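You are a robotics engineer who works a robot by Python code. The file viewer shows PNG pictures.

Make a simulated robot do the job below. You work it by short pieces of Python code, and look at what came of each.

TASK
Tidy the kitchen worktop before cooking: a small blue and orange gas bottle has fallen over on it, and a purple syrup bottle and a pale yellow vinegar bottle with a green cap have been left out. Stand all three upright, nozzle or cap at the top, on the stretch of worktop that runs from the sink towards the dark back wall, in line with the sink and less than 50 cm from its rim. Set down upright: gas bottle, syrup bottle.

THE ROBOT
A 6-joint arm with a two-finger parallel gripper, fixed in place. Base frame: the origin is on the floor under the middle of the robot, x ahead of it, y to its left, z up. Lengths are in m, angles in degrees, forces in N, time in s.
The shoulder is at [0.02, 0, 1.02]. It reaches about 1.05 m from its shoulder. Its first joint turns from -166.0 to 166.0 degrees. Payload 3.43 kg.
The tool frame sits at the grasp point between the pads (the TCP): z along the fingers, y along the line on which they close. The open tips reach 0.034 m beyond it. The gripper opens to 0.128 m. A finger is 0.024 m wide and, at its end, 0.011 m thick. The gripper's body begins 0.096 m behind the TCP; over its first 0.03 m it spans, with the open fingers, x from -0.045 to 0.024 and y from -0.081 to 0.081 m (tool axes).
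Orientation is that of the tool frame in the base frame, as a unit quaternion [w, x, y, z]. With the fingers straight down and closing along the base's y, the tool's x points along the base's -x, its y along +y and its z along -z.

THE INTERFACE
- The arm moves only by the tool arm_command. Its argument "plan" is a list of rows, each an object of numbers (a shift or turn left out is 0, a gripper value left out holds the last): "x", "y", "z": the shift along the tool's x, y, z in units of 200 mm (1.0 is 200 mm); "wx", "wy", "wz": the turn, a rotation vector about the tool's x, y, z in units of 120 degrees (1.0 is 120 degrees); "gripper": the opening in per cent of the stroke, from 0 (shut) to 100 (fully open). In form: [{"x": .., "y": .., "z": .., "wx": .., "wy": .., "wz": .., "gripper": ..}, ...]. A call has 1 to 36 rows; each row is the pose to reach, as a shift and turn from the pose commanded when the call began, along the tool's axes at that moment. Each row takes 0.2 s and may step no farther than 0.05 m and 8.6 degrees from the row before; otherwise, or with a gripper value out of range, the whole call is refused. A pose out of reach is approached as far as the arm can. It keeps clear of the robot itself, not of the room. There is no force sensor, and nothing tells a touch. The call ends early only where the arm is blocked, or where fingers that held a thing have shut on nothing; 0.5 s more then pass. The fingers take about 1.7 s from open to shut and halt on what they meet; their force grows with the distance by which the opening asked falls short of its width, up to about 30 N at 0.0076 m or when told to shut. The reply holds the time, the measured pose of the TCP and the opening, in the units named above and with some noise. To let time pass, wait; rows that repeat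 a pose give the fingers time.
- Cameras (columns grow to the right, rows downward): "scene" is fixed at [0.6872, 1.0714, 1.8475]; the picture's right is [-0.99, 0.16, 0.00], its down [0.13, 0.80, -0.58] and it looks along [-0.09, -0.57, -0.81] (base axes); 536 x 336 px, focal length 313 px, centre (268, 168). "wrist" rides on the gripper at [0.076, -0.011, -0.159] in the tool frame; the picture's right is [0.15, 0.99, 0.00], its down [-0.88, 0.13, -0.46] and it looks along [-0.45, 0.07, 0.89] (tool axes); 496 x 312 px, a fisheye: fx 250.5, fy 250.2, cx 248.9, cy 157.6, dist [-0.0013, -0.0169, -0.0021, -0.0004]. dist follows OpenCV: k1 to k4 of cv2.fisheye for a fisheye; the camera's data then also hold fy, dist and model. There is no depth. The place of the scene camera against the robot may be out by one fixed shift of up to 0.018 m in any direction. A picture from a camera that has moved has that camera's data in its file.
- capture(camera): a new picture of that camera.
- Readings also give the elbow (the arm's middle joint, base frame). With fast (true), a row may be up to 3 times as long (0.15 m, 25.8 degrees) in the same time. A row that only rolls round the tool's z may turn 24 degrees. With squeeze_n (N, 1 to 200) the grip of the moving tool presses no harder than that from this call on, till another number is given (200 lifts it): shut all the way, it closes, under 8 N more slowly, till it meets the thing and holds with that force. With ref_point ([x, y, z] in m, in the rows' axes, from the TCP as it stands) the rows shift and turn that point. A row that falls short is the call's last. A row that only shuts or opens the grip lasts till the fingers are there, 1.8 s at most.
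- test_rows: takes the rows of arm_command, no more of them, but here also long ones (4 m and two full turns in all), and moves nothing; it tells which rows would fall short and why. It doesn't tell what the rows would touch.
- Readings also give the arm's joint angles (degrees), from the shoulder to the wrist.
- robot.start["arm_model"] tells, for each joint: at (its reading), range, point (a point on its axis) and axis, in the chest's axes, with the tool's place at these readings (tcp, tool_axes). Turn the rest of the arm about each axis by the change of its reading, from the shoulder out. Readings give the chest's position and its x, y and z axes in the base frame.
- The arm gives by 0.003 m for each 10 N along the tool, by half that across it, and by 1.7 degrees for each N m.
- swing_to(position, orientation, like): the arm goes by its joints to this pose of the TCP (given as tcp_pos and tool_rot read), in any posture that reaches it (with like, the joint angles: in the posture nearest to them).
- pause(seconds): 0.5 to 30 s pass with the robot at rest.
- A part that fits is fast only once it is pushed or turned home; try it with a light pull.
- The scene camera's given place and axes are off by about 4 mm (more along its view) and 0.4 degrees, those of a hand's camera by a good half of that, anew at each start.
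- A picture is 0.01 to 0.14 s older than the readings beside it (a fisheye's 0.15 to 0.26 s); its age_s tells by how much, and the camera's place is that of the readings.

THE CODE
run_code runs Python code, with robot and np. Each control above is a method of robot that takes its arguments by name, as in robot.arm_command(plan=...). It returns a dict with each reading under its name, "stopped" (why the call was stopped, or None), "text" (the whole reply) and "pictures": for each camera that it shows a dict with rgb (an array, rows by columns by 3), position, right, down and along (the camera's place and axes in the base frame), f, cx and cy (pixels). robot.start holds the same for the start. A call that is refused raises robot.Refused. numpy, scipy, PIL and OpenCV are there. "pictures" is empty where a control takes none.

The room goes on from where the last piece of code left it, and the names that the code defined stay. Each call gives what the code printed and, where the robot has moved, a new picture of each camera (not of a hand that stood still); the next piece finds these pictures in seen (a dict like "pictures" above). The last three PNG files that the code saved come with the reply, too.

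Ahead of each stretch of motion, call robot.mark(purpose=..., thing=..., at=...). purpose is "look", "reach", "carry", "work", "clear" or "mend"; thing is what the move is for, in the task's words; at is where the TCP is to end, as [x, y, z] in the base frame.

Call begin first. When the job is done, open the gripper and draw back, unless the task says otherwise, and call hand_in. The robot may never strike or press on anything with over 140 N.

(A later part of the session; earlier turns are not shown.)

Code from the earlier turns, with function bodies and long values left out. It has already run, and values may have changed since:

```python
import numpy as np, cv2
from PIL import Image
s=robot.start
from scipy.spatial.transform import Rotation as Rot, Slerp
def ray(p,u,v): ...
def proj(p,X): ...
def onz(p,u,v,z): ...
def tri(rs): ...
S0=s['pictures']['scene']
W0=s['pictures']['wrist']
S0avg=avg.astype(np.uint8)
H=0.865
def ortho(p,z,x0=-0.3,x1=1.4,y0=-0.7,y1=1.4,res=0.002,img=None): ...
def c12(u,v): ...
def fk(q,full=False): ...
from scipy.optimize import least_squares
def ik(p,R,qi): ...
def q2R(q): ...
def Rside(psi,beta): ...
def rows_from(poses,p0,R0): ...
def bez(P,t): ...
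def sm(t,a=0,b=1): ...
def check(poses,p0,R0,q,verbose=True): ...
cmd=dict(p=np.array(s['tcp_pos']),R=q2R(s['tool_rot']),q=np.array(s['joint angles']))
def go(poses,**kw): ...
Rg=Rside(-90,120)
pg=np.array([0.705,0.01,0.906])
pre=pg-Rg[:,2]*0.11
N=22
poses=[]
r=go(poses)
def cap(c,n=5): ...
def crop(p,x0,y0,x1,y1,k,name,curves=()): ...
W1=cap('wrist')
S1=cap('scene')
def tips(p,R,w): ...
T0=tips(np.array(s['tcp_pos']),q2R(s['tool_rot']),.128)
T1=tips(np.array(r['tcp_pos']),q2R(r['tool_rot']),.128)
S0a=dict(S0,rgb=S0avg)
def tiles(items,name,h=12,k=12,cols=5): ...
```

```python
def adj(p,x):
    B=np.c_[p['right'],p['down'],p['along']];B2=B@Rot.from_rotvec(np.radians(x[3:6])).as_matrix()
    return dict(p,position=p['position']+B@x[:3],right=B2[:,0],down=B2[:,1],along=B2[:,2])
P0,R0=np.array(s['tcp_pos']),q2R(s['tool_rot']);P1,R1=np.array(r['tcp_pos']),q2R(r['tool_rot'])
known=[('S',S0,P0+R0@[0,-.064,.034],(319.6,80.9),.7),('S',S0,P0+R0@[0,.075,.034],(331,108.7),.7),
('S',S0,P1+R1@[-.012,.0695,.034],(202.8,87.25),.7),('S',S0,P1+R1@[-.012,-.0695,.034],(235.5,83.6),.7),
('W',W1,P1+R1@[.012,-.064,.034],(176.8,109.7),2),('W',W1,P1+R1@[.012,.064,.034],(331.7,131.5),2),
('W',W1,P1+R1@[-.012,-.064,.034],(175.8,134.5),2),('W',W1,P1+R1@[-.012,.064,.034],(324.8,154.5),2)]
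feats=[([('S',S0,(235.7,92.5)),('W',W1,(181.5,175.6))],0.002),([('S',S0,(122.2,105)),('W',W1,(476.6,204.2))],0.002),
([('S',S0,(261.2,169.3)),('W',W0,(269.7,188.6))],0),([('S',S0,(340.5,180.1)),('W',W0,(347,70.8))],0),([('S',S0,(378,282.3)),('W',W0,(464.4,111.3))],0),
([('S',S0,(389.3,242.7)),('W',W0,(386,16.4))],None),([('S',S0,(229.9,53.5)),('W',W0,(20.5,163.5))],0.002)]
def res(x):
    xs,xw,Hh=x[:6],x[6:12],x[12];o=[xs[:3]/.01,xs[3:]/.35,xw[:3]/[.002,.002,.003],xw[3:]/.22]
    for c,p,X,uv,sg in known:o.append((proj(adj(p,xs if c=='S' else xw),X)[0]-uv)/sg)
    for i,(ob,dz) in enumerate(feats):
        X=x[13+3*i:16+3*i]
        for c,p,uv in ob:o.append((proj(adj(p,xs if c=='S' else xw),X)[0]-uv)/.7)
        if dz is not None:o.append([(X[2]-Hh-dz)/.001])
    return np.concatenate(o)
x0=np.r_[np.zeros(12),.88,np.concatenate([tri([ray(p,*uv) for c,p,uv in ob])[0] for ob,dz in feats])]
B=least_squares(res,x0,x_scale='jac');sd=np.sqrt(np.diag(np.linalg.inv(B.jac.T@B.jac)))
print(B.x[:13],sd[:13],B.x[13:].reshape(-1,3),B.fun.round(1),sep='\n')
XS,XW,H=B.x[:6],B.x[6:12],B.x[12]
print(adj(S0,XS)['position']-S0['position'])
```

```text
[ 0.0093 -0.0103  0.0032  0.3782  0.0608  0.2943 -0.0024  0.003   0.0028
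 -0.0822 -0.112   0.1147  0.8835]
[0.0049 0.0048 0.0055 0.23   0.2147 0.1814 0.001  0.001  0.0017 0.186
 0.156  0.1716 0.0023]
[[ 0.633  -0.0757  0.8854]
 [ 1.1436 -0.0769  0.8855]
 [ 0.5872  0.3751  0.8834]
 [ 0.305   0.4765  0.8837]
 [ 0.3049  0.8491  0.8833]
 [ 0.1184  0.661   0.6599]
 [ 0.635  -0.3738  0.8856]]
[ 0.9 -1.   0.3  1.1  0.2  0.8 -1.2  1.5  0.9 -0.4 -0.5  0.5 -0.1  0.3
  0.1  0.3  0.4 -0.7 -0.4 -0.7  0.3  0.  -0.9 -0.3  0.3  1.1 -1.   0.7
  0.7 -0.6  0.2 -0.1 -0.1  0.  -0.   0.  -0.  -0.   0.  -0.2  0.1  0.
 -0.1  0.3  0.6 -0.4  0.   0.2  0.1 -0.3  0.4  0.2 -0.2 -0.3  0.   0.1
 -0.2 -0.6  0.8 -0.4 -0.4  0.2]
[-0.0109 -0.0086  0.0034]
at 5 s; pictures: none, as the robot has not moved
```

```python
Sa=adj(S0a,XS);W1a=adj(W1,XW)
def c4(u,v):return 150+u/4,v/4
def circ(c,a,rad,n=120):
    a=np.array(a,float);a/=np.linalg.norm(a);e=np.cross(a,[.3,.1,1] if abs(a[2])<.9 else [1,0,0]);e/=np.linalg.norm(e);f=np.cross(a,e);t=np.linspace(0,2*np.pi,n)
    return c+rad*(np.outer(np.cos(t),e)+np.outer(np.sin(t),f))
def silres(p,uv,c,a,rad):
    o,d=ray(p,*uv);n=np.cross(d,a);n/=np.linalg.norm(n);return (abs((c-o)@n)-rad)/np.linalg.norm(c-o)*p['f']
def cirres(p,uvs,c,a,rad):
    P=proj(p,circ(c,a,rad,400)).astype(np.float32)
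    return [cv2.pointPolygonTest(P.reshape(-1,1,2),(float(u),float(v)),True) for u,v in uvs]
def gm(x):
    return np.array([x[0],x[1],x[5]]),np.array([np.sin(x[2]),-np.cos(x[2]),0]),x[3],x[4]
def gres(x):
    c,a,rad,L=gm(x)
    o=[silres(W1a,c4(*uv),c,a,rad) for uv in[(278,155),(243,380),(207,680),(507,170),(490,420),(461,715)]]
    o+=[silres(Sa,c12(*uv),c,a,rad) for uv in[(783,300),(817,540),(962,285),(1010,520)]]
    o+=cirres(W1a,[c4(*uv) for uv in[(283,133),(330,108),(390,99),(450,110),(503,148)]],c,a,rad)
    o+=cirres(Sa,[c12(*uv) for uv in[(830,570),(900,522),(960,520),(1010,550),(920,652)]],c,a,rad)
    o+=cirres(W1a,[c4(330,708)],c+a*L,a,rad)
    return np.r_[o,(c[2]-rad-H)/.003]
G=least_squares(gres,[.695,.1,0,.034,.16,H+.034],diff_step=None,jac=lambda x:np.array([(gres(x+e*2e-4)-gres(x-e*2e-4))/4e-4 for e in np.eye(6)]).T)
print(G.x,G.fun.round(1));gc,ga,gr,gL=gm(G.x)
curves=[circ(gc,ga,gr),circ(gc+ga*gL,ga,gr)]
bott={}
for n,base,cp in [('syrup',(360,900),(203,455)),('vin',(575,620),(455,160))]:
    b=onz(Sa,*c12(*base),H);X,e=tri([ray(Sa,*c12(*cp)),(b,np.array([0,0,1.]))]);print(n,b,X,e);bott[n]=X
    curves+=[circ(b,[0,0,1],.029),circ(b+[0,0,.11],[0,0,1],.031),circ(X,[0,0,1],.018)]
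print('vin cap',tri([ray(Sa,*c12(455,160)),ray(W1a,*c4(1205,35))]),'liquid top',tri([ray(Sa,*c12(490,298)),ray(W1a,*c4(1035,157))]))
crop(W1a,150,0,496,240,4,'a.png',curves);crop(Sa,150,65,250,155,10,'b.png',curves)
```

```text
[0.6888 0.0881 0.0258 0.0331 0.1578 0.9151] [-0.   0.1  0.1 -0.3  0.3 -0.  -0.1  0.1  0.2  0.5 -0.1  0.9 -0.1 -0.4
 -0.1  0.1  0.5  0.2 -0.3 -0.   0.  -0.5]
syrup [0.8911 0.1741 0.8835] [0.8912 0.1742 1.0844] [np.float64(0.00016042189491942546), np.float64(0.00016042189491958047)]
vin [0.8137 0.0523 0.8835] [0.8141 0.0523 1.0867] [np.float64(0.00033864235499197055), np.float64(0.0003386423549919259)]
vin cap (array([0.8137, 0.0571, 1.0901]), [np.float64(8.773069629451555e-05), np.float64(8.773069629443283e-05)]) liquid top (array([0.8137, 0.0572, 1.035 ]), [np.float64(0.00020655563586042486), np.float64(0.0002065556358602986)])
at 5 s; pictures: a.png, b.png
```

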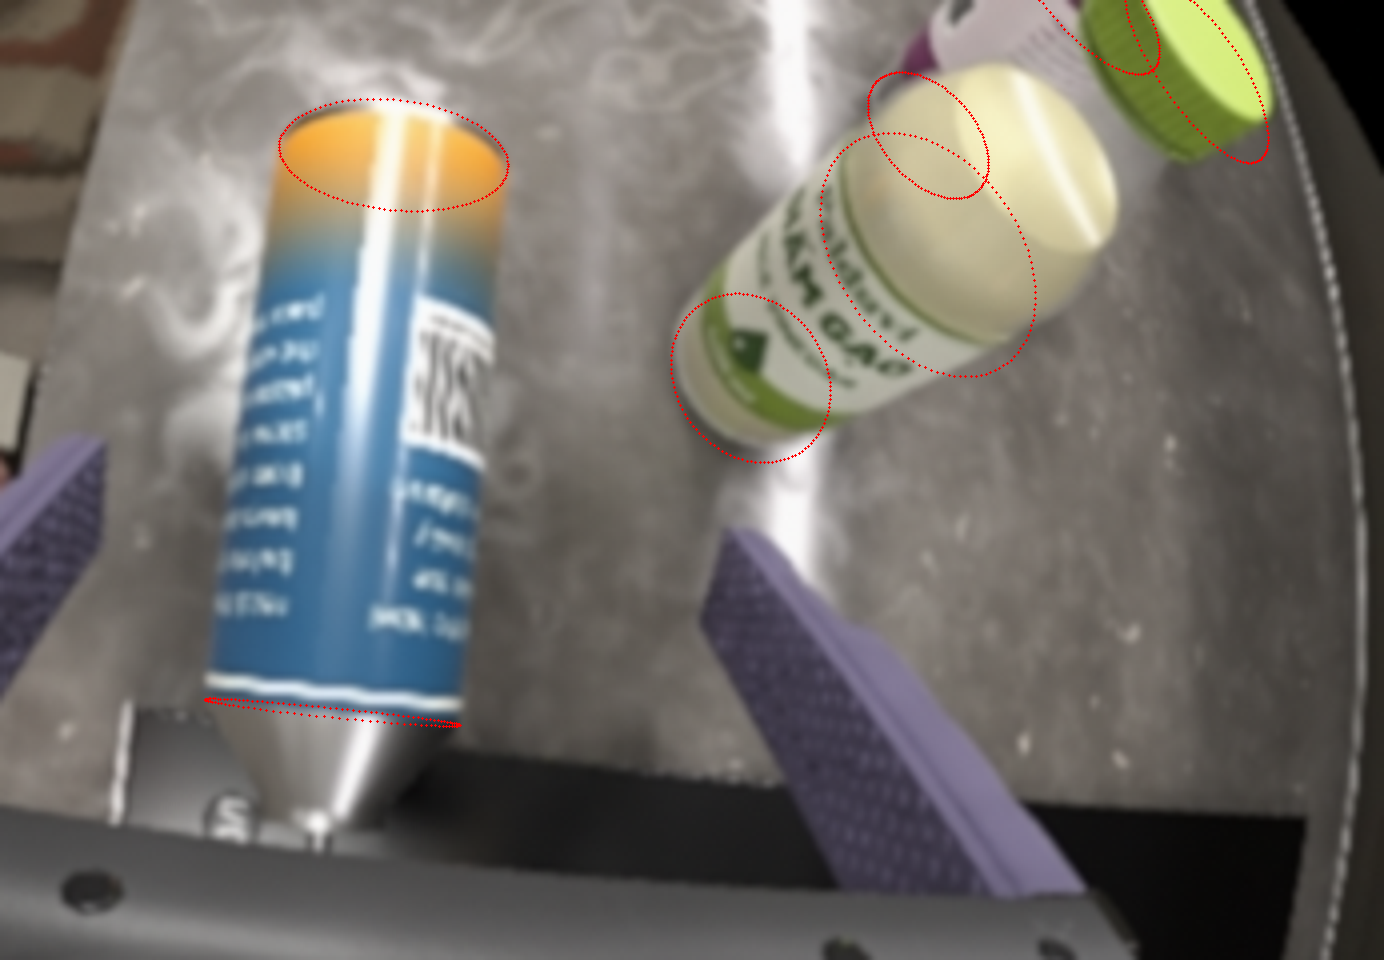

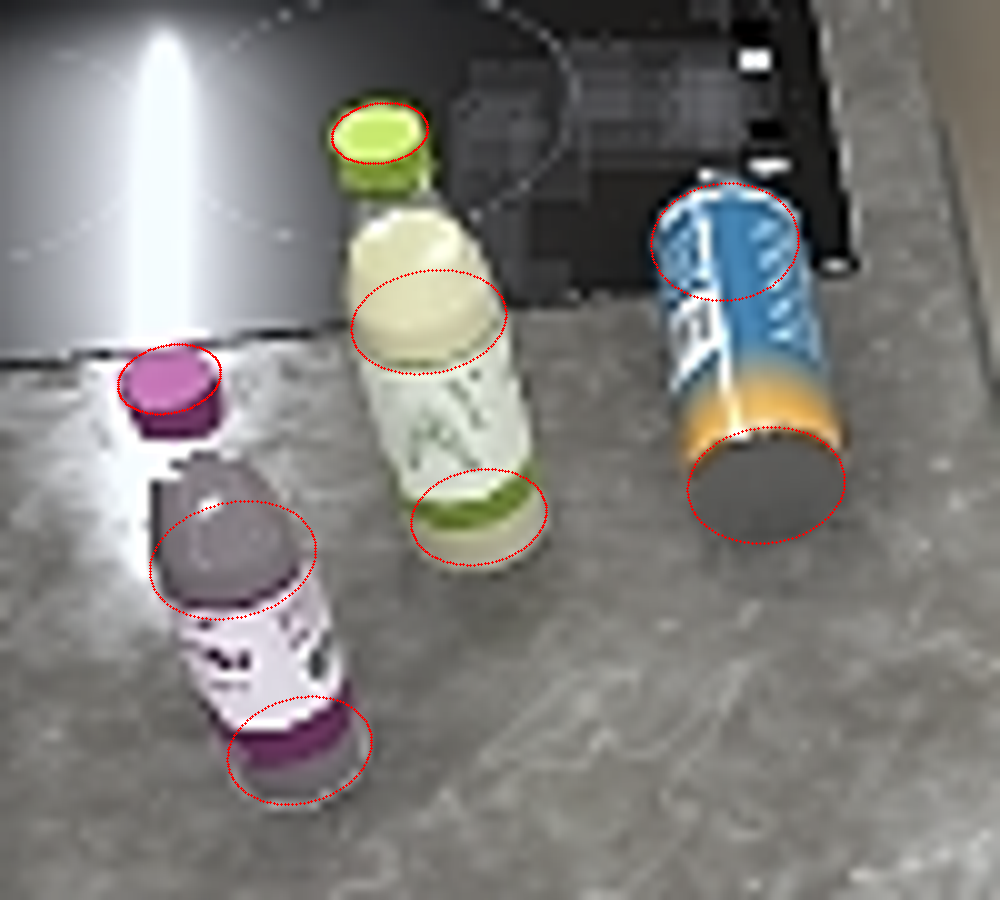

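```python
psig=-90+np.degrees(G.x[2]);Rg=Rside(psig,120)
pg=gc+ga*0.097;pg[2]=0.9255
N=7;poses=[]
for i in range(1,N+1):
    t=sm(i/N)
    poses.append((bez([cmd['p'],pg-Rg[:,2]*0.06,pg-Rg[:,2]*0.03,pg],t),Rside(-90+(psig+90)*t,120),100-25*t))
poses.append((pg,Rg,0))
robot.mark(purpose='reach',thing='gas bottle',at=pg.tolist())
r=go(poses);rg=r
W2=cap('wrist');S2=cap('scene')
crop(adj(W2,XW),100,0,400,240,4,'a.png',curves[:2]);crop(adj(S2,XS),160,45,260,135,10,'b.png',curves[:2])
```

```text
t: 8.4
tcp_pos: [0.6905, -0.0069, 0.9271]
tool_rot: [-0.187, 0.673, 0.692, 0.18]
grip_width: 0.0645
joint angles: [11.1, 44.1, 0.0, 70.7, 30.3, 74.9, 66.7]
elbow: [0.3207, -0.0581, 1.2745]
joints allow a turn about the tool's z of: [100.0, -240.0]
chest position: [-0.0012, 0.0002, 1.0187]
chest axes: [[1.0, -0.0001, -0.0004], [0.0001, 1.0, 0.0], [0.0004, 0.0, 1.0]]
stopped None err [-0.0008  0.0019  0.0016] [0.0959 0.1507 0.1544]
at 8 s; pictures: scene, wrist, a.png, b.png
```

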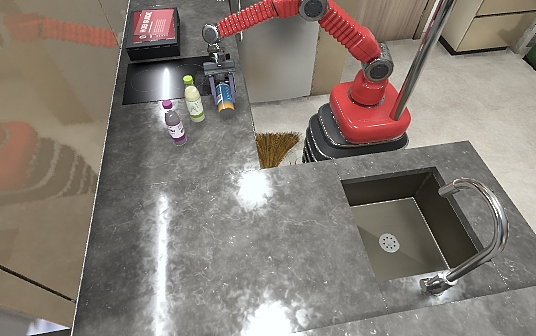

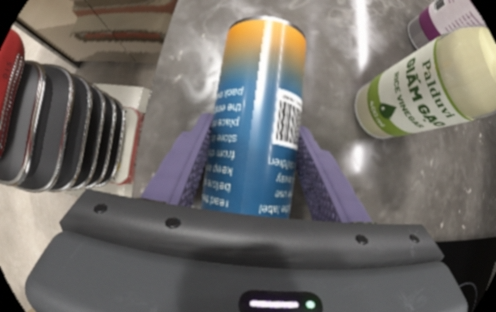

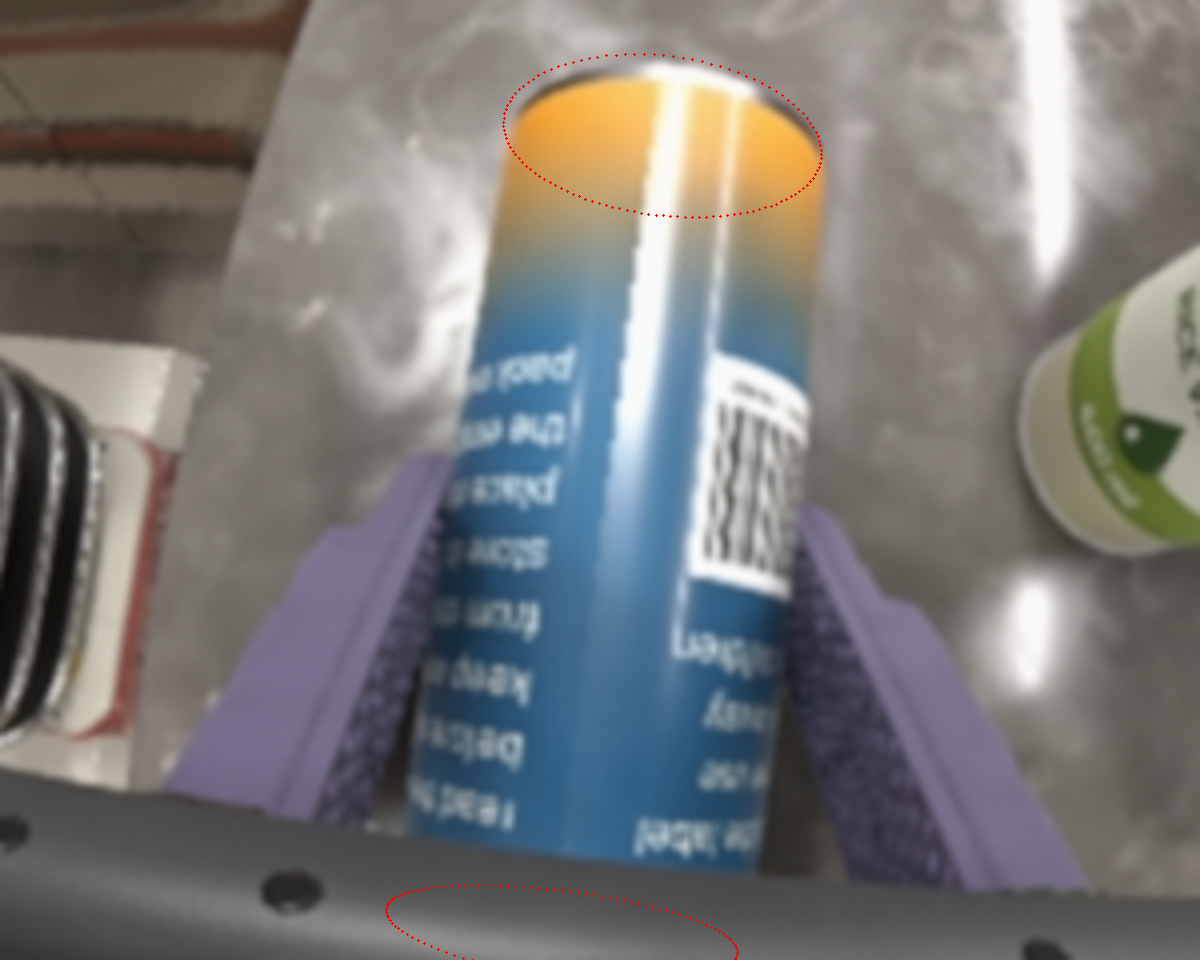

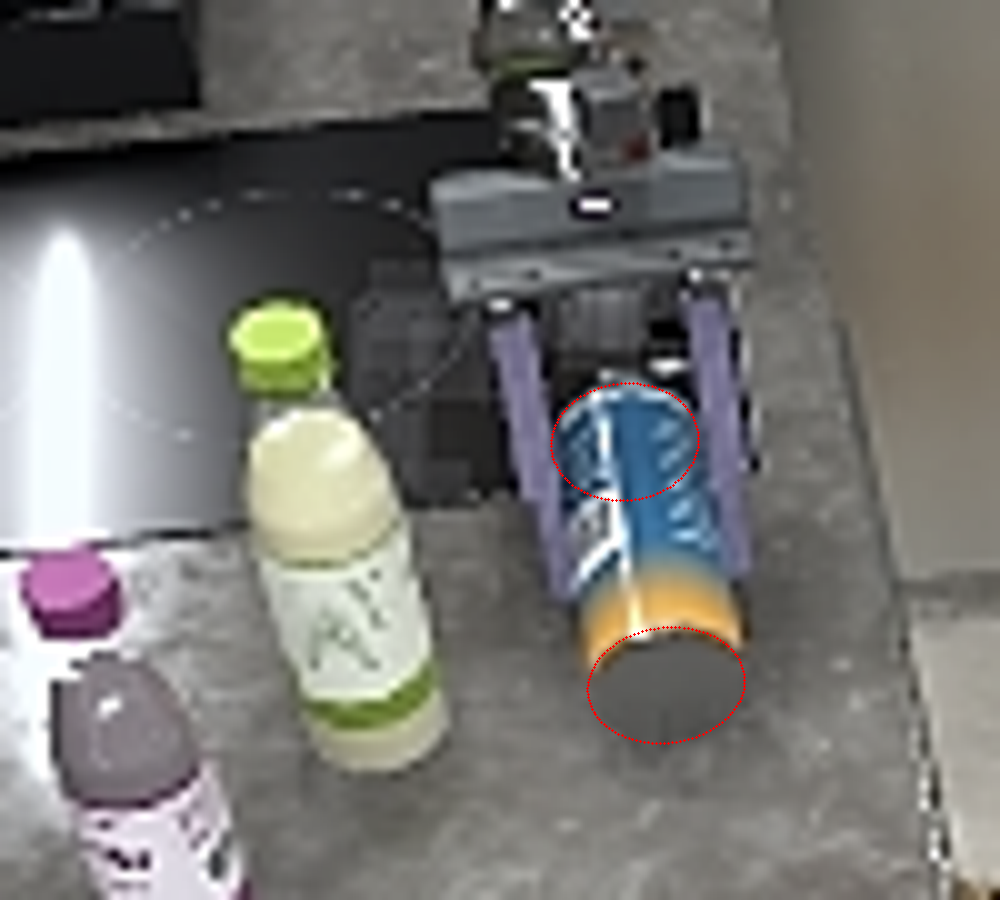

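```python
def samp(p,X):
    uv=proj(p,X.reshape(-1,3)).reshape(*X.shape[:2],2).astype(np.float32)-0.5
    return cv2.remap(p['rgb'].astype(np.float32).mean(2),uv[...,0],uv[...,1],cv2.INTER_CUBIC)
def hscan(A,Bp,box,zs=np.arange(.86,.91,.001),s1=1.5,s2=6):
    XX,YY=np.meshgrid(np.arange(box[0],box[1],.001),np.arange(box[2],box[3],.001));o=[]
    for z in zs:
        X=np.dstack([XX,YY,XX*0+z]);im=[]
        for p in(A,Bp):
            a=samp(p,X);a=cv2.GaussianBlur(a,(0,0),s1)-cv2.GaussianBlur(a,(0,0),s2);im.append((a-a.mean())/a.std())
        o.append((im[0]*im[1]).mean())
    return round(zs[np.argmax(o)],4),round(max(o),2)
W2a=adj(W2,XW)
for box in[(.595,.64,.02,.12),(.735,.765,.02,.13),(.82,.98,-.06,.01)]:print(box,hscan(W1a,W2a,box))
# can in tool frame
Pg,Rgm=np.array(rg['tcp_pos']),q2R(rg['tool_rot'])
c_t=Rgm.T@(gc+ga*0.001-Pg);a_t=Rgm.T@ga;print(c_t,a_t)
def gripper_pts(w):
    P=[[x,y,z] for x in(-.045,-.01,.024) for y in np.linspace(-.085,.085,7) for z in(-.096,-.126,-.16)]
    P+=[[x,sg*y,z] for x in(-.012,.012) for sg in(-1,1) for y in(w/2,w/2+.02) for z in np.linspace(-.09,.034,6)]
    P+=[[.1,y,z] for y in(-.035,.015) for z in(-.14,-.19)]
    return np.array(P)
def clear(poses,obs,extra=None,w=None):
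    out={}
    for n,c in obs.items():
        m=[]
        for p,R,g in poses:
            P=gripper_pts(w if w else g*.00128)
            if extra is not None:P=np.vstack([P,extra])
            X=p+P@R.T;dr=np.maximum(np.hypot(X[:,0]-c[0],X[:,1]-c[1])-.033,0);dz=np.maximum(X[:,2]-1.1,0)
            m.append(np.hypot(dr,dz).min())
        out[n]=(round(min(m),3),int(np.argmin(m)))
    return out
canpts=np.vstack([circ(c_t+a_t*l,a_t,rr,12) for l,rr in[(0,.033),(.05,.033),(.1,.033),(.158,.033),(.215,.005)]])
obs={'vin':[.8137,.056],'syrup':[.891,.177]}
Rp=Rside(20,30);print('axis',Rp@a_t,'base',Rp@c_t)
pl=np.array([.69,.65,H])-Rp@c_t
hov=pl+[0,0,.02]
N=30;poses=[]
def prof(u,ra=.2):
    # trapezoid speed profile
    v=1/(1-ra)
    return v*u*u/(2*ra) if u<ra else (1-v*(1-u)**2/(2*ra) if u>1-ra else v*(u-ra/2))
for i in range(1,N+1):
    t=prof(i/N)
    p=bez([pg,pg+[0,0,.12],[.55,.05,1.13],[.55,.5,1.1],hov+[0,0,.07],hov],t)
    poses.append((p,Rside(psig+(20-psig)*prof(np.clip((t-.06)/.82,0,1)),120-90*prof(np.clip((t-.1)/.85,0,1))),None))
q=check(poses,cmd['p'],cmd['R'],cmd['q']);print(clear(poses,obs,canpts,.065))
print([round((p+canpts@R.T)[:,2].min()-H,3) for p,R,g in poses])
print(robot.test_rows(plan=rows_from(poses,cmd['p'],cmd['R']))['text'])
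```

```text
(0.595, 0.64, 0.02, 0.12) (np.float64(0.86), np.float32(0.8))
(0.735, 0.765, 0.02, 0.13) (np.float64(0.91), np.float32(0.22))
(0.82, 0.98, -0.06, 0.01) (np.float64(0.892), np.float32(0.29))
[0.0754 0.001  0.0575] [-0.8652 -0.0027 -0.5015]
axis [-0.0007 -0.0031  1.    ] base [ 0.011   0.0051 -0.094 ]
[ 0.6913 -0.0088  0.9276] step 0.002 0.0 [11. 44. 71. 30. 75. 67.] err 0.0000 wrist [ 0.69 -0.13  1.14] None
[ 0.691  -0.0087  0.9338] step 0.006 0.0 [11. 44. 70. 30. 75. 67.] err 0.0000 wrist [ 0.69 -0.13  1.15] None
[ 0.69   -0.0082  0.9439] step 0.010 0.0 [11. 43. 70. 30. 76. 67.] err 0.0000 wrist [ 0.69 -0.13  1.16] None
[ 0.6874 -0.0065  0.9576] step 0.014 0.0 [11. 42. 70. 30. 77. 68.] err 0.0000 wrist [ 0.69 -0.13  1.17] None
[ 0.6824 -0.0025  0.9744] step 0.018 0.4 [11. 41. 70. 30. 78. 69.] err 0.0000 wrist [ 0.69 -0.13  1.19] None
[0.6744 0.0056 0.9936] step 0.022 1.8 [10. 39. 70. 29. 80. 69.] err 0.0000 wrist [ 0.68 -0.12  1.21] None
[0.664  0.0192 1.0127] step 0.026 3.9 [ 9. 37. 70. 27. 82. 68.] err 0.0000 wrist [ 0.68 -0.1   1.23] None
[0.6528 0.0378 1.0296] step 0.028 6.1 [ 6. 35. 70. 24. 84. 67.] err 0.0000 wrist [ 0.68 -0.07  1.26] None
[0.6414 0.0616 1.0444] step 0.030 8.0 [ 2. 33. 70. 20. 85. 65.] err 0.0000 wrist [ 0.67 -0.02  1.28] None
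[0.6306 0.0904 1.0569] step 0.033 8.7 [-3. 31. 70. 15. 85. 64.] err 0.0000 wrist [0.66 0.03 1.3 ] None
[0.621  0.1239 1.0672] step 0.036 8.8 [-8. 29. 71.  9. 84. 63.] err 0.0000 wrist [0.65 0.09 1.31] None
[0.6128 0.1614 1.0753] step 0.039 8.8 [-13.  28.  72.   4.  82.  63.] err 0.0000 wrist [0.63 0.15 1.33] None
[0.6066 0.2024 1.0813] step 0.042 8.8 [-19.  27.  72.  -1.  81.  62.] err 0.0000 wrist [0.6  0.2  1.33] None
[0.6025 0.2459 1.0852] step 0.044 8.8 [-25.  27.  72.  -6.  78.  62.] err 0.0000 wrist [0.58 0.26 1.33] None
[0.6007 0.2911 1.0871] step 0.045 8.8 [-31.  28.  71. -10.  75.  62.] err 0.0000 wrist [0.56 0.32 1.33] None
[0.6012 0.3371 1.0872] step 0.046 8.8 [-35.  29.  70. -15.  72.  61.] err 0.0000 wrist [0.53 0.37 1.33] None
[0.604  0.3828 1.0856] step 0.046 8.8 [-40.  30.  69. -20.  68.  61.] err 0.0000 wrist [0.51 0.41 1.32] None
[0.609  0.4274 1.0824] step 0.045 8.8 [-43.  32.  68. -25.  64.  60.] err 0.0000 wrist [0.49 0.45 1.3 ] None
[0.6158 0.4697 1.0778] step 0.043 8.8 [-46.  34.  67. -29.  58.  59.] err 0.0000 wrist [0.48 0.47 1.29] None
[0.6243 0.5089 1.0718] step 0.041 8.8 [-48.  36.  67. -34.  51.  58.] err 0.0000 wrist [0.47 0.49 1.27] None
[0.6338 0.5442 1.0645] step 0.037 8.4 [-49.  38.  68. -39.  43.  59.] err 0.0000 wrist [0.46 0.51 1.24] None
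[0.644  0.5748 1.056 ] step 0.033 7.1 [-50.  40.  68. -46.  37.  63.] err 0.0000 wrist [0.46 0.52 1.22] None
[0.6541 0.6003 1.0465] step 0.029 5.3 [-50.  43.  66. -53.  32.  68.] err 0.0000 wrist [0.46 0.53 1.19] None
[0.6635 0.6201 1.0359] step 0.024 3.3 [-51.  46.  64. -60.  30.  74.] err 0.0000 wrist [0.46 0.55 1.17] None
[0.6709 0.6331 1.0252] step 0.018 1.7 [-51.  49.  61. -63.  30.  77.] err 0.0000 wrist [0.47 0.56 1.15] None
[0.6754 0.6402 1.0158] step 0.013 0.5 [-51.  51.  60. -65.  30.  78.] err 0.0000 wrist [0.47 0.57 1.14] None
[0.6778 0.6434 1.0081] step 0.009 0.0 [-51.  52.  59. -65.  30.  79.] err 0.0000 wrist [0.47 0.57 1.13] None
[0.6787 0.6446 1.0023] step 0.006 0.0 [-51.  52.  58. -65.  30.  79.] err 0.0000 wrist [0.47 0.57 1.13] None
[0.6789 0.6449 0.9987] step 0.004 0.0 [-51.  53.  59. -66.  30.  80.] err 0.0000 wrist [0.47 0.57 1.12] None
[0.679  0.6449 0.9975] step 0.001 0.0 [-51.  53.  59. -66.  30.  80.] err 0.0000 wrist [0.47 0.57 1.12] None
{'vin': (np.float64(0.046), 0), 'syrup': (np.float64(0.152), 10)}
[np.float64(-0.001), np.float64(0.005), np.float64(0.015), np.float64(0.029), np.float64(0.046), np.float64(0.065), np.float64(0.081), np.float64(0.094), np.float64(0.102), np.float64(0.107), np.float64(0.11), np.float64(0.111), np.float64(0.111), np.float64(0.11), np.float64(0.107), np.float64(0.104), np.float64(0.1), np.float64(0.095), np.float64(0.09), np.float64(0.084), np.float64(0.078), np.float64(0.072), np.float64(0.065), np.float64(0.057), np.float64(0.047), np.float64(0.038), np.float64(0.03), np.float64(0.025), np.float64(0.021), np.float64(0.02)]
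every row is in reach
at 8 s; pictures: scene, wrist
```

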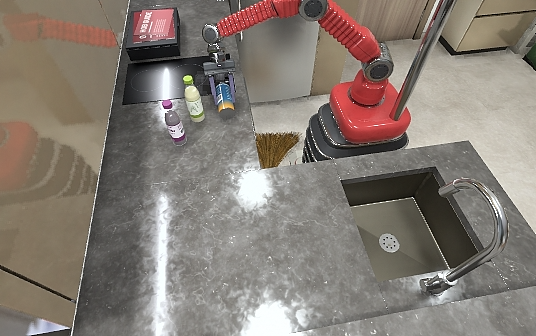

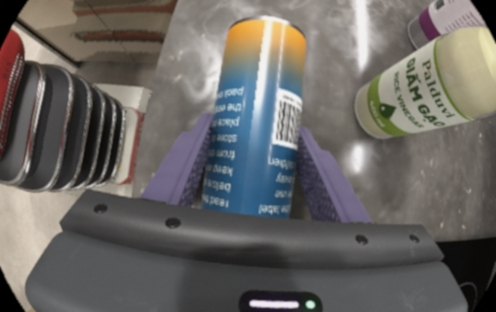

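```python
N=32;poses=[]
for i in range(1,N+1):
    t=prof(i/N,.17)
    p=bez([pg,pg+[0,0,.12],[.55,.05,1.13],[.55,.5,1.1],hov+[0,0,.07],hov],t)
    poses.append((p,Rside(psig+(20-psig)*prof(np.clip((t-.06)/.84,0,1)),120-90*prof(np.clip((t-.1)/.86,0,1))),None))
robot.mark(purpose='carry',thing='gas bottle',at=pl.tolist())
r=go(poses)
W3=cap('wrist');S3=cap('scene')
Pn,Rn=np.array(r['tcp_pos']),q2R(r['tool_rot'])
cv=[circ(Pn+Rn@c_t,Rn@a_t,gr),circ(Pn+Rn@(c_t+a_t*.157),Rn@a_t,gr)]
crop(adj(W3,XW),100,0,400,240,4,'a.png',cv);crop(adj(S3,XS),190,130,320,250,8,'b.png',cv)
```

```text
t: 15.2
tcp_pos: [0.6783, 0.6439, 0.9969]
tool_rot: [0.492, -0.15, 0.853, 0.088]
grip_width: 0.0645
joint angles: [-51.5, 52.2, 0.0, 59.0, -66.5, 29.6, 80.6]
elbow: [0.2311, 0.2678, 1.234]
joints allow a turn about the tool's z of: [90.0, -250.0]
chest position: [-0.0012, 0.0003, 1.0187]
chest axes: [[1.0, 0.0, -0.0004], [0.0, 1.0, -0.0001], [0.0004, 0.0001, 1.0]]
stopped None err [-0.0007 -0.001  -0.0006] [0.1283 0.071  0.0306]
at 15 s; pictures: scene, wrist, a.png, b.png
```

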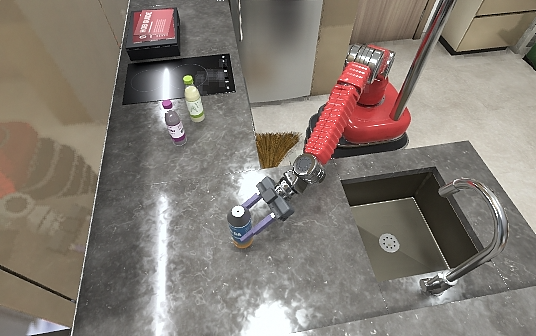

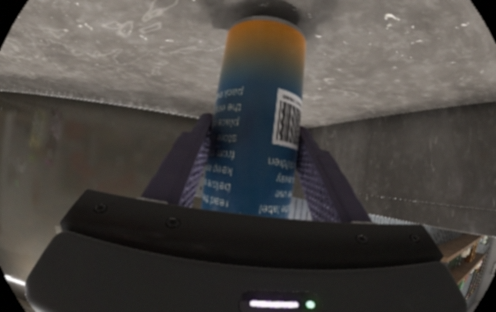

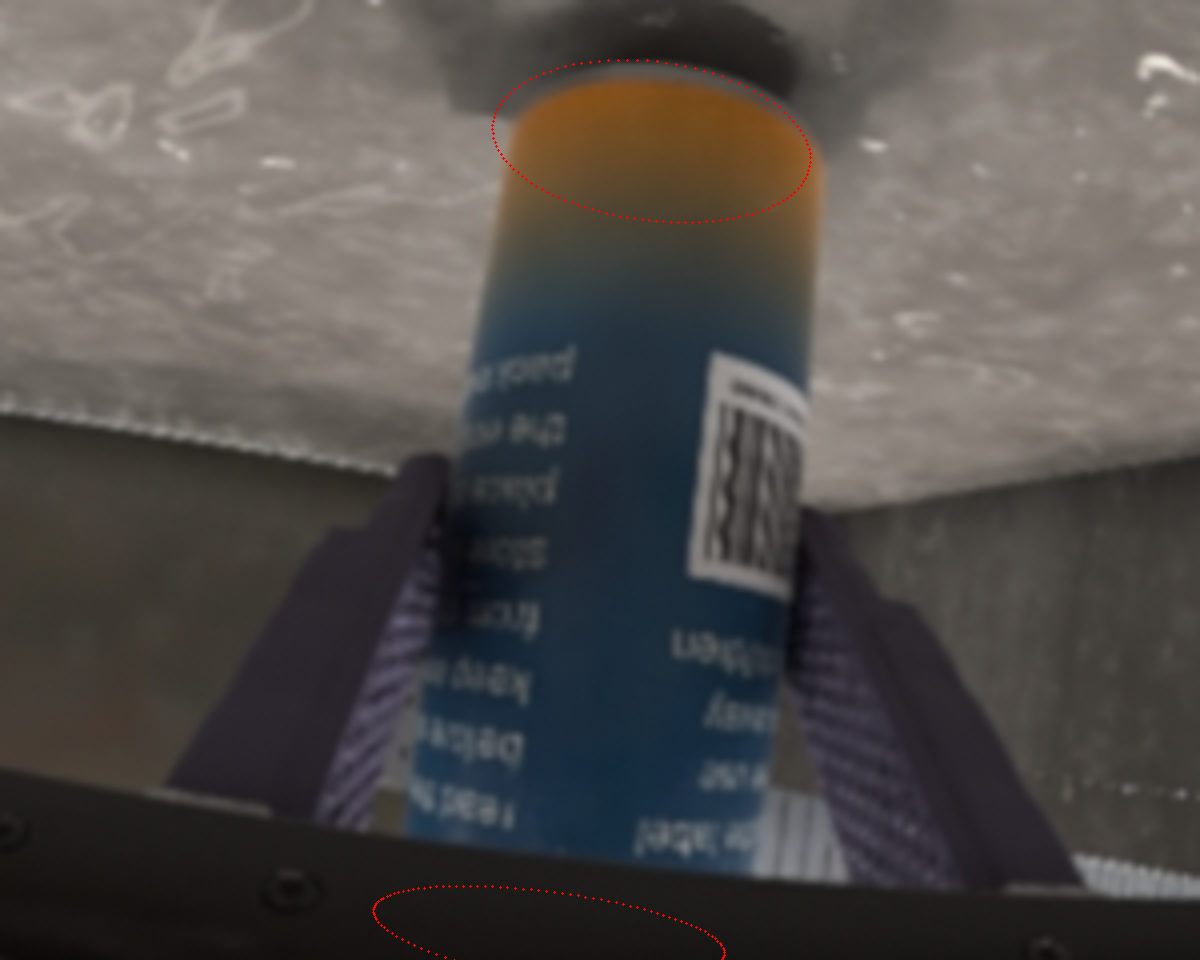

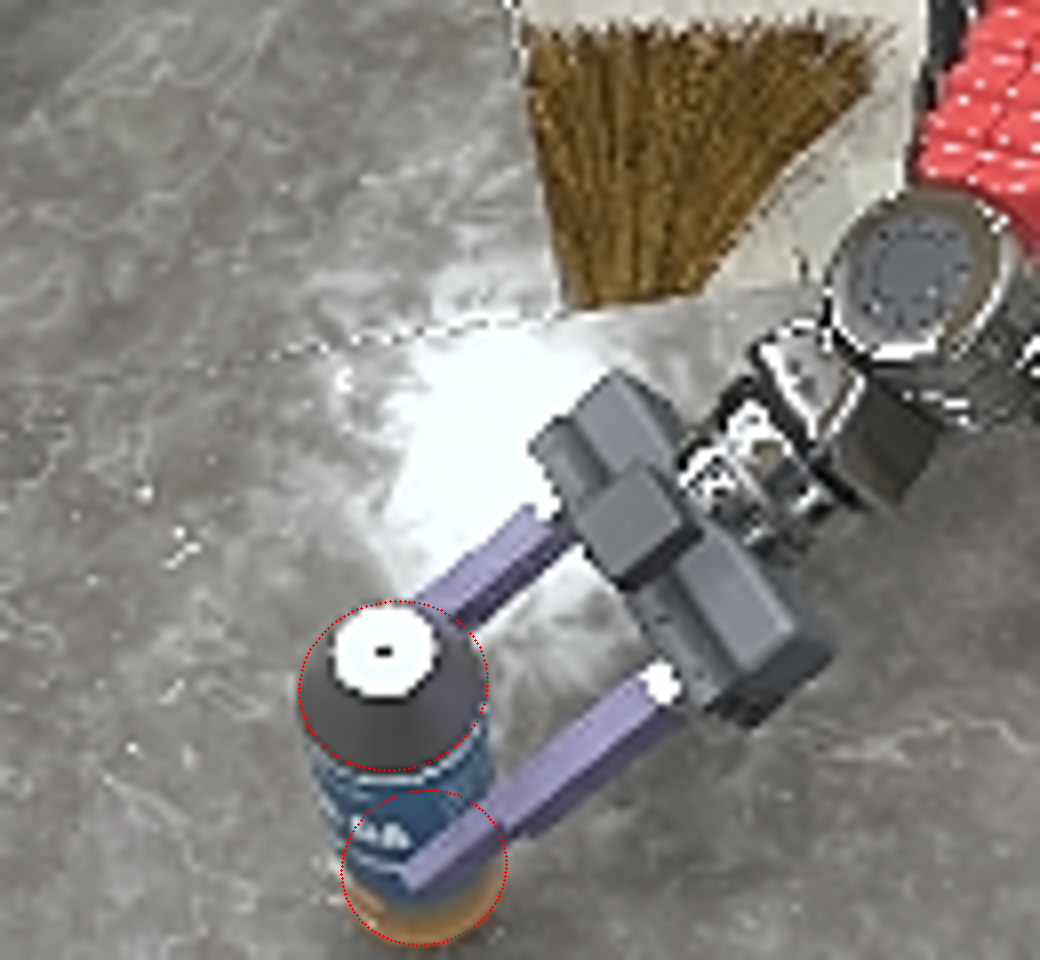

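```python
W3a=adj(W3,XW)
for box in[(.70,.80,.50,.58),(.62,.70,.74,.82),(.75,.9,.48,.6),(.6,.72,.76,.88)]:print(box,hscan(W3a,adj(S3,XS),box,s1=2,s2=8))
Image.fromarray(np.hstack([ortho(Sa,H,0.55,.95,.4,0.9,0.0005),ortho(W3a,H,0.55,.95,.4,0.9,0.0005)])).save('c.png')
print(W3['position'],Pn+Rn@[.076,-.011,-.159],W2['position'],Pg+Rgm@[.076,-.011,-.159])
b=Pn+Rn@c_t;print(b)
crop(W3a,180,0,360,90,7,'a.png',[circ(np.r_[b[:2],H],[0,0,1],gr)])
```

```text
(0.7, 0.8, 0.5, 0.58) (np.float64(0.865), np.float32(0.15))
(0.62, 0.7, 0.74, 0.82) (np.float64(0.882), np.float32(0.6))
(0.75, 0.9, 0.48, 0.6) (np.float64(0.882), np.float32(0.46))
(0.6, 0.72, 0.76, 0.88) (np.float64(0.882), np.float32(0.36))
[0.5155 0.576  1.0099] [0.517  0.5734 1.0106] [ 0.681  -0.0203  1.1029] [ 0.6804 -0.0212  1.1028]
[0.6892 0.6492 0.9029]
at 15 s; pictures: c.png, a.png
```

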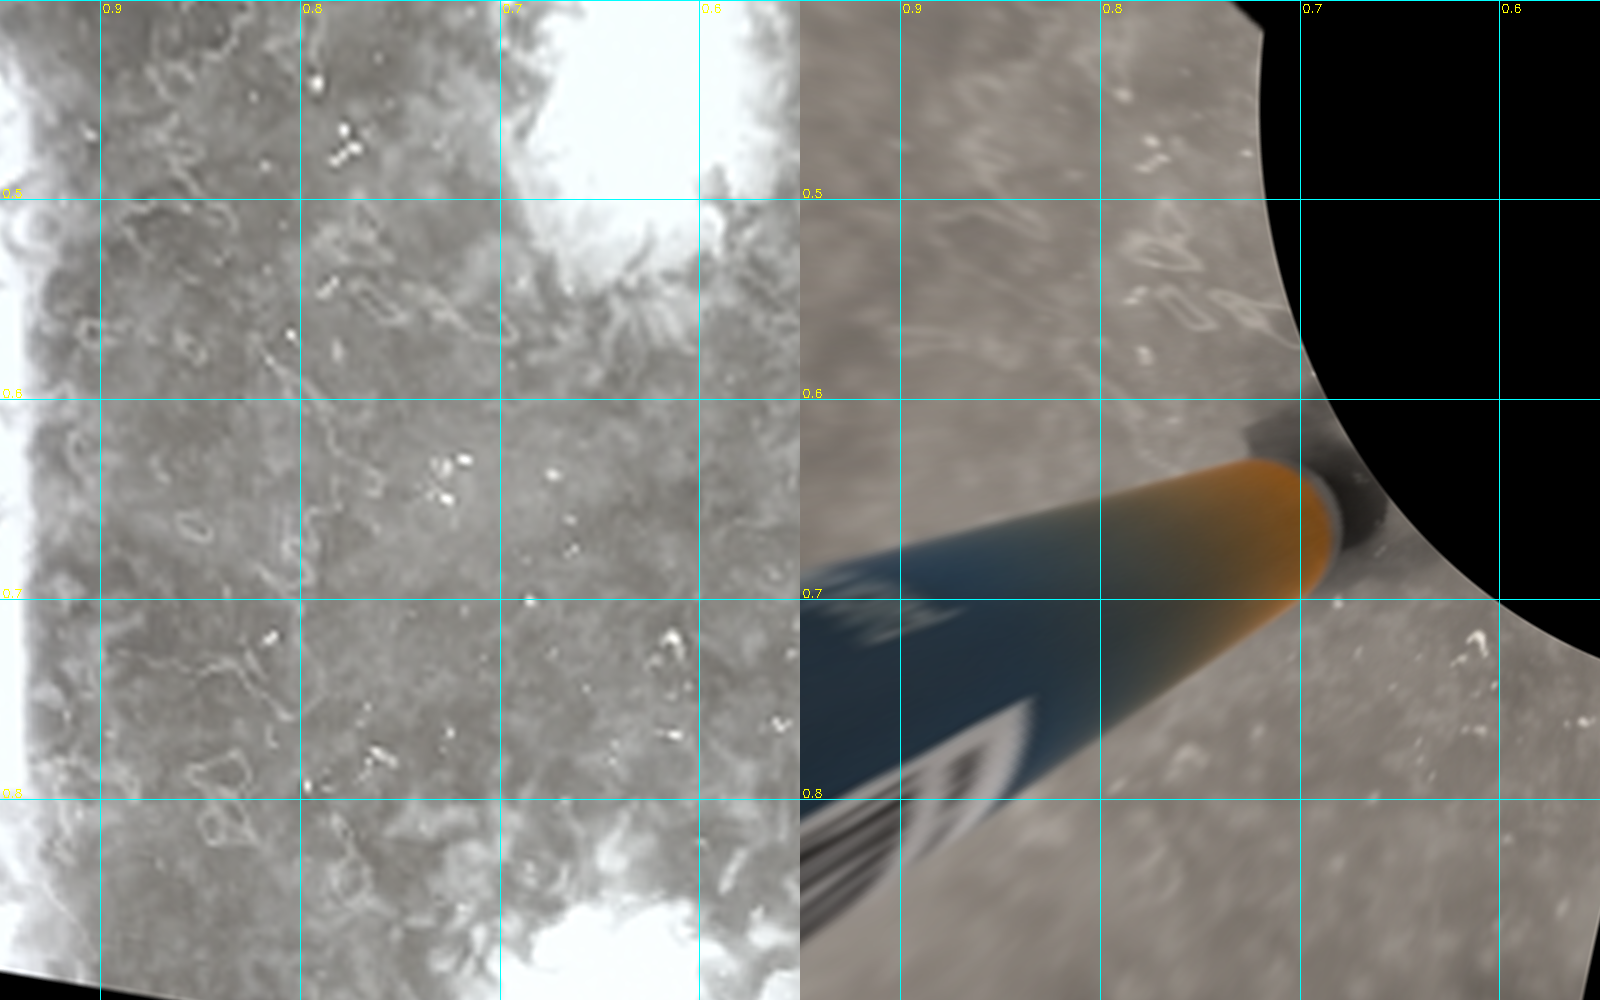

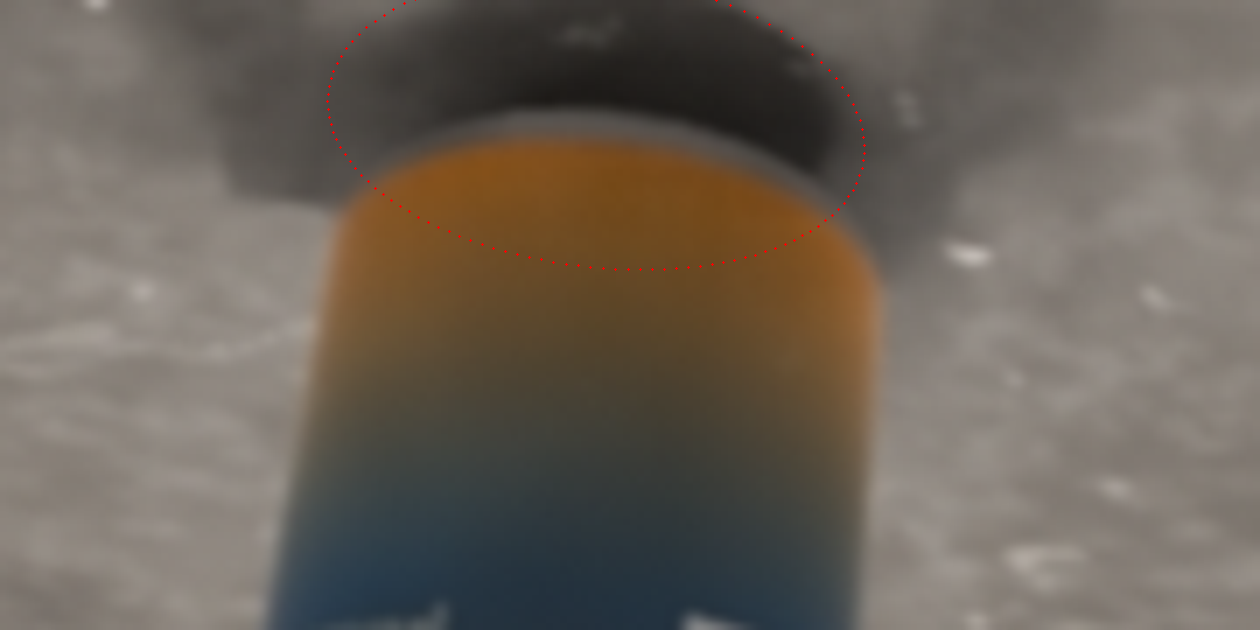

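```python
H=0.882
p0=cmd['p'].copy()
poses=[(p0-[0,0,d],Rp,None) for d in(.007,.015,.020,.0225)]
r=go(poses)
W4=cap('wrist');Pn,Rn=np.array(r['tcp_pos']),q2R(r['tool_rot'])
print(W4['position']-W3['position'])
crop(adj(W4,XW),100,0,400,240,4,'a.png')
def shift(A,Bp,box):
    x0,y0,x1,y1=box;a=A['rgb'][y0:y1,x0:x1].astype(np.float32).mean(2);b=Bp['rgb'][y0:y1,x0:x1].astype(np.float32).mean(2)
    return cv2.findTransformECC(a,b,np.eye(2,3,dtype=np.float32),cv2.MOTION_TRANSLATION)[1][:,2]
print(shift(W3,W4,(220,80,295,200)))
```

```text
t: 16.5
tcp_pos: [0.6788, 0.6461, 0.9776]
tool_rot: [0.493, -0.15, 0.853, 0.086]
grip_width: 0.0645
joint angles: [-51.6, 53.5, 0.0, 59.5, -69.6, 29.1, 83.9]
elbow: [0.2352, 0.2708, 1.2242]
joints allow a turn about the tool's z of: [90.0, -250.0]
chest position: [-0.0012, 0.0003, 1.0187]
chest axes: [[1.0, 0.0, -0.0004], [0.0, 1.0, -0.0001], [0.0004, 0.0001, 1.0]]
stopped None err [-0.0002  0.0012  0.0026] [-0.0499 -0.0612 -0.0922]
[-0.001  -0.0012 -0.0191]
[-0.0026  0.0046]
at 16 s; pictures: scene, wrist, a.png
```

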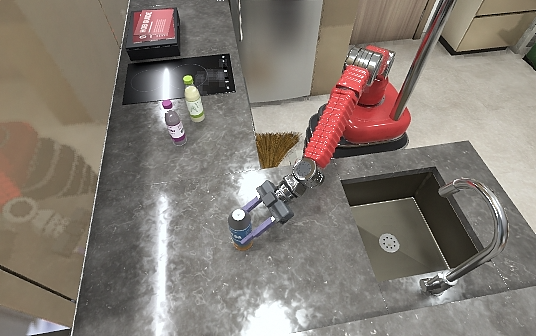

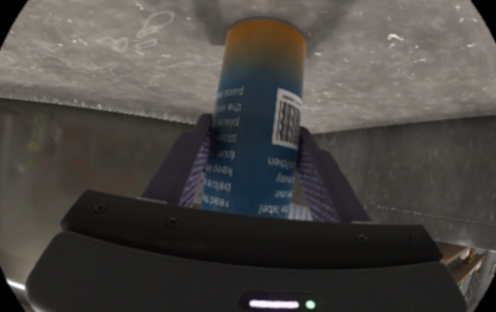

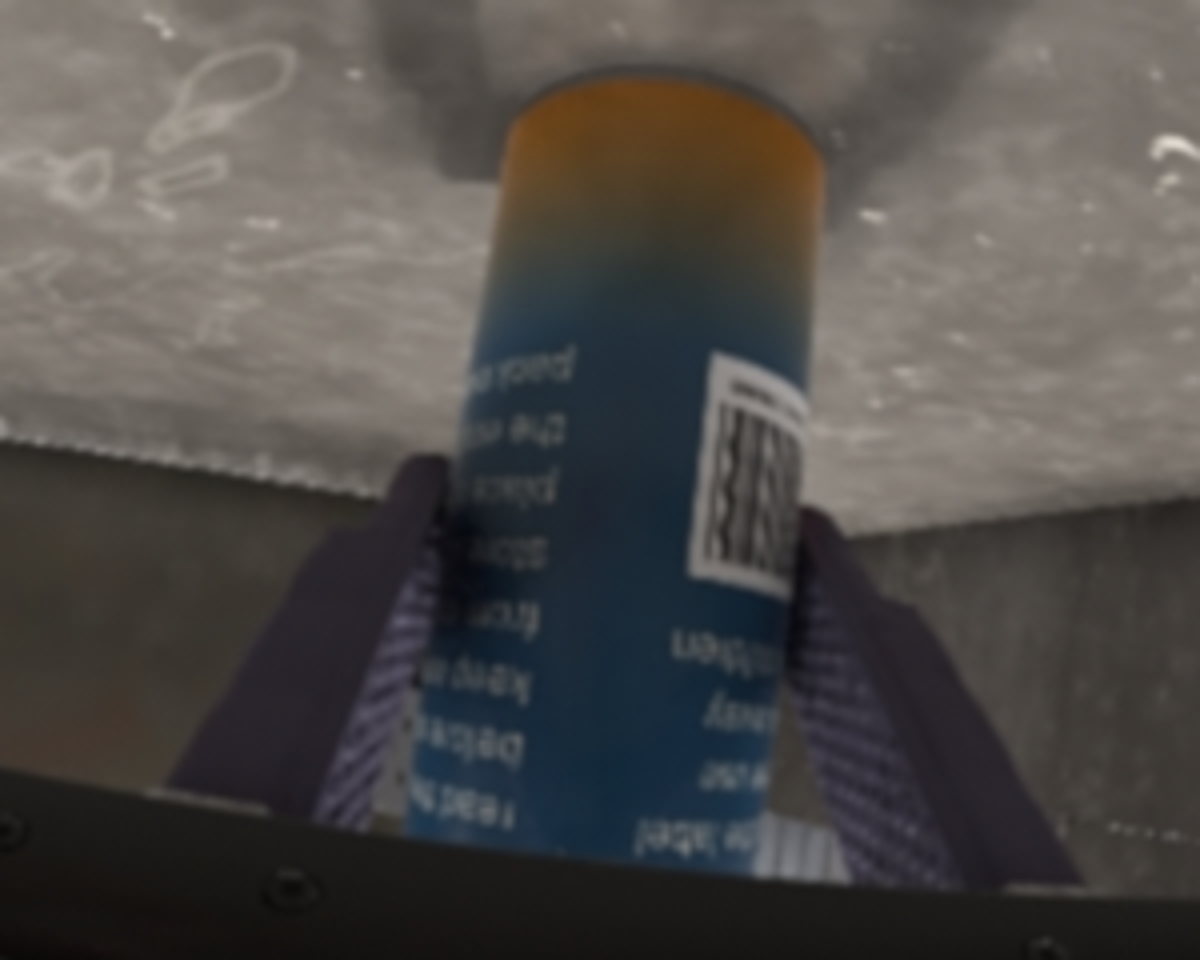

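```python
obs['gas']=[.689,.65]
def clear_path(p0,R,g=80,back=.10):
    return [(p0,R,g)]+[(p0-R[:,2]*back*sm(i/5),R,g) for i in range(1,6)]
def reach_path(p0,psi0,p1,psi1,N,c1,c2,g=80):
    return [(bez([p0,c1,c2,p1],t),Rside(psi0+(psi1-psi0)*t,30),g) for t in[prof(i/N,.25) for i in range(1,N+1)]]
A=clear_path(cmd['p'],Rp)
Rs=Rside(-15,30);ps=np.array([.891,.177,H+.086]);pre=ps-Rs[:,2]*.10
Bq=reach_path(A[-1][0],20,pre,-15,18,A[-1][0]+[-.02,-.12,.03],pre-Rs[:,2]*.12)
q=check(A+Bq,cmd['p'],cmd['R'],cmd['q']);print(clear(A[1:],obs),clear(Bq,obs),clear([(ps,Rs,80),((ps+pre)/2,Rs,80)],obs))
```

```text
[0.679  0.6449 0.975 ] step 0.000 0.0 [-51.  54.  60. -70.  29.  84.] err 0.0000 wrist [0.47 0.57 1.1 ] 80
[0.6705 0.6418 0.9802] step 0.010 0.0 [-52.  52.  62. -71.  29.  86.] err 0.0000 wrist [0.47 0.57 1.11] 80
[0.6503 0.6345 0.9926] step 0.025 0.0 [-53.  48.  67. -74.  29.  89.] err 0.0000 wrist [0.45 0.56 1.12] 80
[0.6262 0.6257 1.0074] step 0.030 0.0 [-54.  44.  73. -76.  30.  92.] err 0.0000 wrist [0.42 0.55 1.13] 80
[0.606  0.6183 1.0198] step 0.025 0.0 [-55.  41.  77. -77.  31.  94.] err 0.0000 wrist [0.4  0.54 1.15] 80
[0.5976 0.6153 1.025 ] step 0.010 0.0 [-55.  39.  79. -77.  31.  95.] err 0.0000 wrist [0.39 0.54 1.15] 80
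[0.5971 0.6123 1.0257] step 0.003 0.3 [-55.  39.  79. -78.  31.  95.] err 0.0000 wrist [0.39 0.54 1.15] 80
[0.5961 0.6029 1.0279] step 0.010 0.9 [-55.  38.  80. -78.  32.  96.] err 0.0000 wrist [0.39 0.53 1.15] 80
[0.5955 0.5863 1.0315] step 0.017 1.4 [-55.  36.  83. -79.  32.  98.] err 0.0000 wrist [0.39 0.52 1.16] 80
[0.597  0.561  1.0363] step 0.026 2.0 [-54.  34.  86. -80.  33. 100.] err 0.0000 wrist [0.39 0.5  1.16] 80
[0.6024 0.5267 1.0418] step 0.035 2.5 [-52.  31.  90. -81.  34. 102.] err 0.0000 wrist [0.39 0.48 1.17] 80
[0.6117 0.4892 1.0467] step 0.039 2.6 [-50.  29.  93. -83.  34. 104.] err 0.0000 wrist [0.4  0.45 1.17] 80
[0.6242 0.4503 1.0508] step 0.041 2.6 [-47.  26.  96. -84.  34. 105.] err 0.0000 wrist [0.41 0.42 1.18] 80
[0.6395 0.4111 1.0536] step 0.042 2.6 [-44.  25.  98. -85.  33. 106.] err 0.0000 wrist [0.42 0.39 1.18] 80
[0.6573 0.3724 1.0552] step 0.043 2.6 [-41.  24.  99. -85.  33. 106.] err 0.0000 wrist [0.44 0.36 1.18] 80
[0.6771 0.3353 1.0554] step 0.042 2.6 [-37.  24. 100. -86.  32. 106.] err 0.0000 wrist [0.46 0.34 1.18] 80
[0.6984 0.3007 1.0538] step 0.041 2.6 [-34.  24.  99. -86.  31. 106.] err 0.0000 wrist [0.48 0.31 1.18] 80
[0.7208 0.2695 1.0504] step 0.039 2.6 [-31.  25.  98. -86.  31. 106.] err 0.0000 wrist [0.5  0.29 1.18] 80
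[0.7439 0.2427 1.045 ] step 0.036 2.6 [-28.  27.  96. -86.  31. 105.] err 0.0000 wrist [0.53 0.27 1.17] 80
[0.7666 0.2217 1.0376] step 0.032 2.5 [-26.  30.  93. -85.  31. 104.] err 0.0000 wrist [0.55 0.26 1.16] 80
[0.7846 0.2092 1.03  ] step 0.023 2.0 [-25.  32.  90. -84.  32. 103.] err 0.0000 wrist [0.57 0.26 1.16] 80
[0.7973 0.2028 1.0237] step 0.016 1.4 [-24.  34.  87. -83.  33. 103.] err 0.0000 wrist [0.59 0.25 1.15] 80
[0.8049 0.2001 1.0195] step 0.009 0.9 [-24.  36.  86. -82.  33. 102.] err 0.0000 wrist [0.59 0.26 1.14] 80
[0.8073 0.1994 1.018 ] step 0.003 0.3 [-24.  36.  85. -82.  33. 102.] err 0.0000 wrist [0.6  0.26 1.14] 80
{'vin': (np.float64(0.481), 0), 'syrup': (np.float64(0.408), 0), 'gas': (np.float64(0.017), 0)} {'vin': (np.float64(0.033), 17), 'syrup': (np.float64(0.039), 17), 'gas': (np.float64(0.042), 2)} {'vin': (np.float64(0.022), 0), 'syrup': (np.float64(0.018), 0), 'gas': (np.float64(0.31), 1)}
at 16 s; pictures: none, as the robot has not moved
```

```python
A=clear_path(cmd['p'],Rp,76)
Rs=Rside(-20,30);pre=ps-Rs[:,2]*.10
Bq=reach_path(A[-1][0],20,pre,-20,17,A[-1][0]+[-.02,-.12,.03],pre-Rs[:,2]*.12,76)
print(clear(Bq,obs),clear([(ps,Rs,76),((ps+pre)/2,Rs,76)],obs))
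robot.mark(purpose='clear',thing='gas bottle',at=A[-1][0].tolist());r=go(A)
robot.mark(purpose='reach',thing='syrup bottle',at=ps.tolist());r=go(Bq)
W5=adj(cap('wrist'),XW)
def bcurves(c,rad=.029):return [circ(np.r_[c[:2],H+h],[0,0,1],rad) for h in(0,.05,.11)]+[circ(np.r_[c[:2],H+.205],[0,0,1],.018)]
crop(W5,0,0,496,312,3,'a.png',bcurves(obs['syrup'])+bcurves(obs['vin']))
```

```text
{'vin': (np.float64(0.041), 16), 'syrup': (np.float64(0.038), 16), 'gas': (np.float64(0.041), 2)} {'vin': (np.float64(0.029), 0), 'syrup': (np.float64(0.016), 0), 'gas': (np.float64(0.297), 1)}
t: 18.7
tcp_pos: [0.5964, 0.6133, 1.0253]
tool_rot: [0.493, -0.15, 0.852, 0.086]
grip_width: 0.0968
joint angles: [-55.5, 39.0, 0.0, 78.9, -77.9, 31.1, 95.4]
elbow: [0.1809, 0.2313, 1.3038]
joints allow a turn about the tool's z of: [70.0, -260.0]
chest position: [-0.0013, 0.0003, 1.0187]
chest axes: [[1.0, 0.0, -0.0003], [0.0, 1.0, -0.0001], [0.0003, 0.0001, 1.0]]
stopped None err [-0.0012 -0.002   0.0003] [-0.04   -0.1177 -0.075 ]
t: 22.5
tcp_pos: [0.8088, 0.2069, 1.0208]
tool_rot: [0.493, 0.149, 0.853, -0.088]
grip_width: 0.0968
joint angles: [-25.7, 38.2, 0.0, 81.1, -77.6, 39.4, 100.9]
elbow: [0.2699, 0.1202, 1.3083]
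joints allow a turn about the tool's z of: [70.0, -270.0]
chest position: [-0.0011, 0.0002, 1.0187]
chest axes: [[1.0, 0.0, -0.0005], [0.0, 1.0, 0.0], [0.0005, 0.0, 1.0]]
stopped None err [-0.0008  0.0003  0.0028] [-0.2019 -0.0168  0.0771]
at 23 s; pictures: scene, wrist, a.png
```

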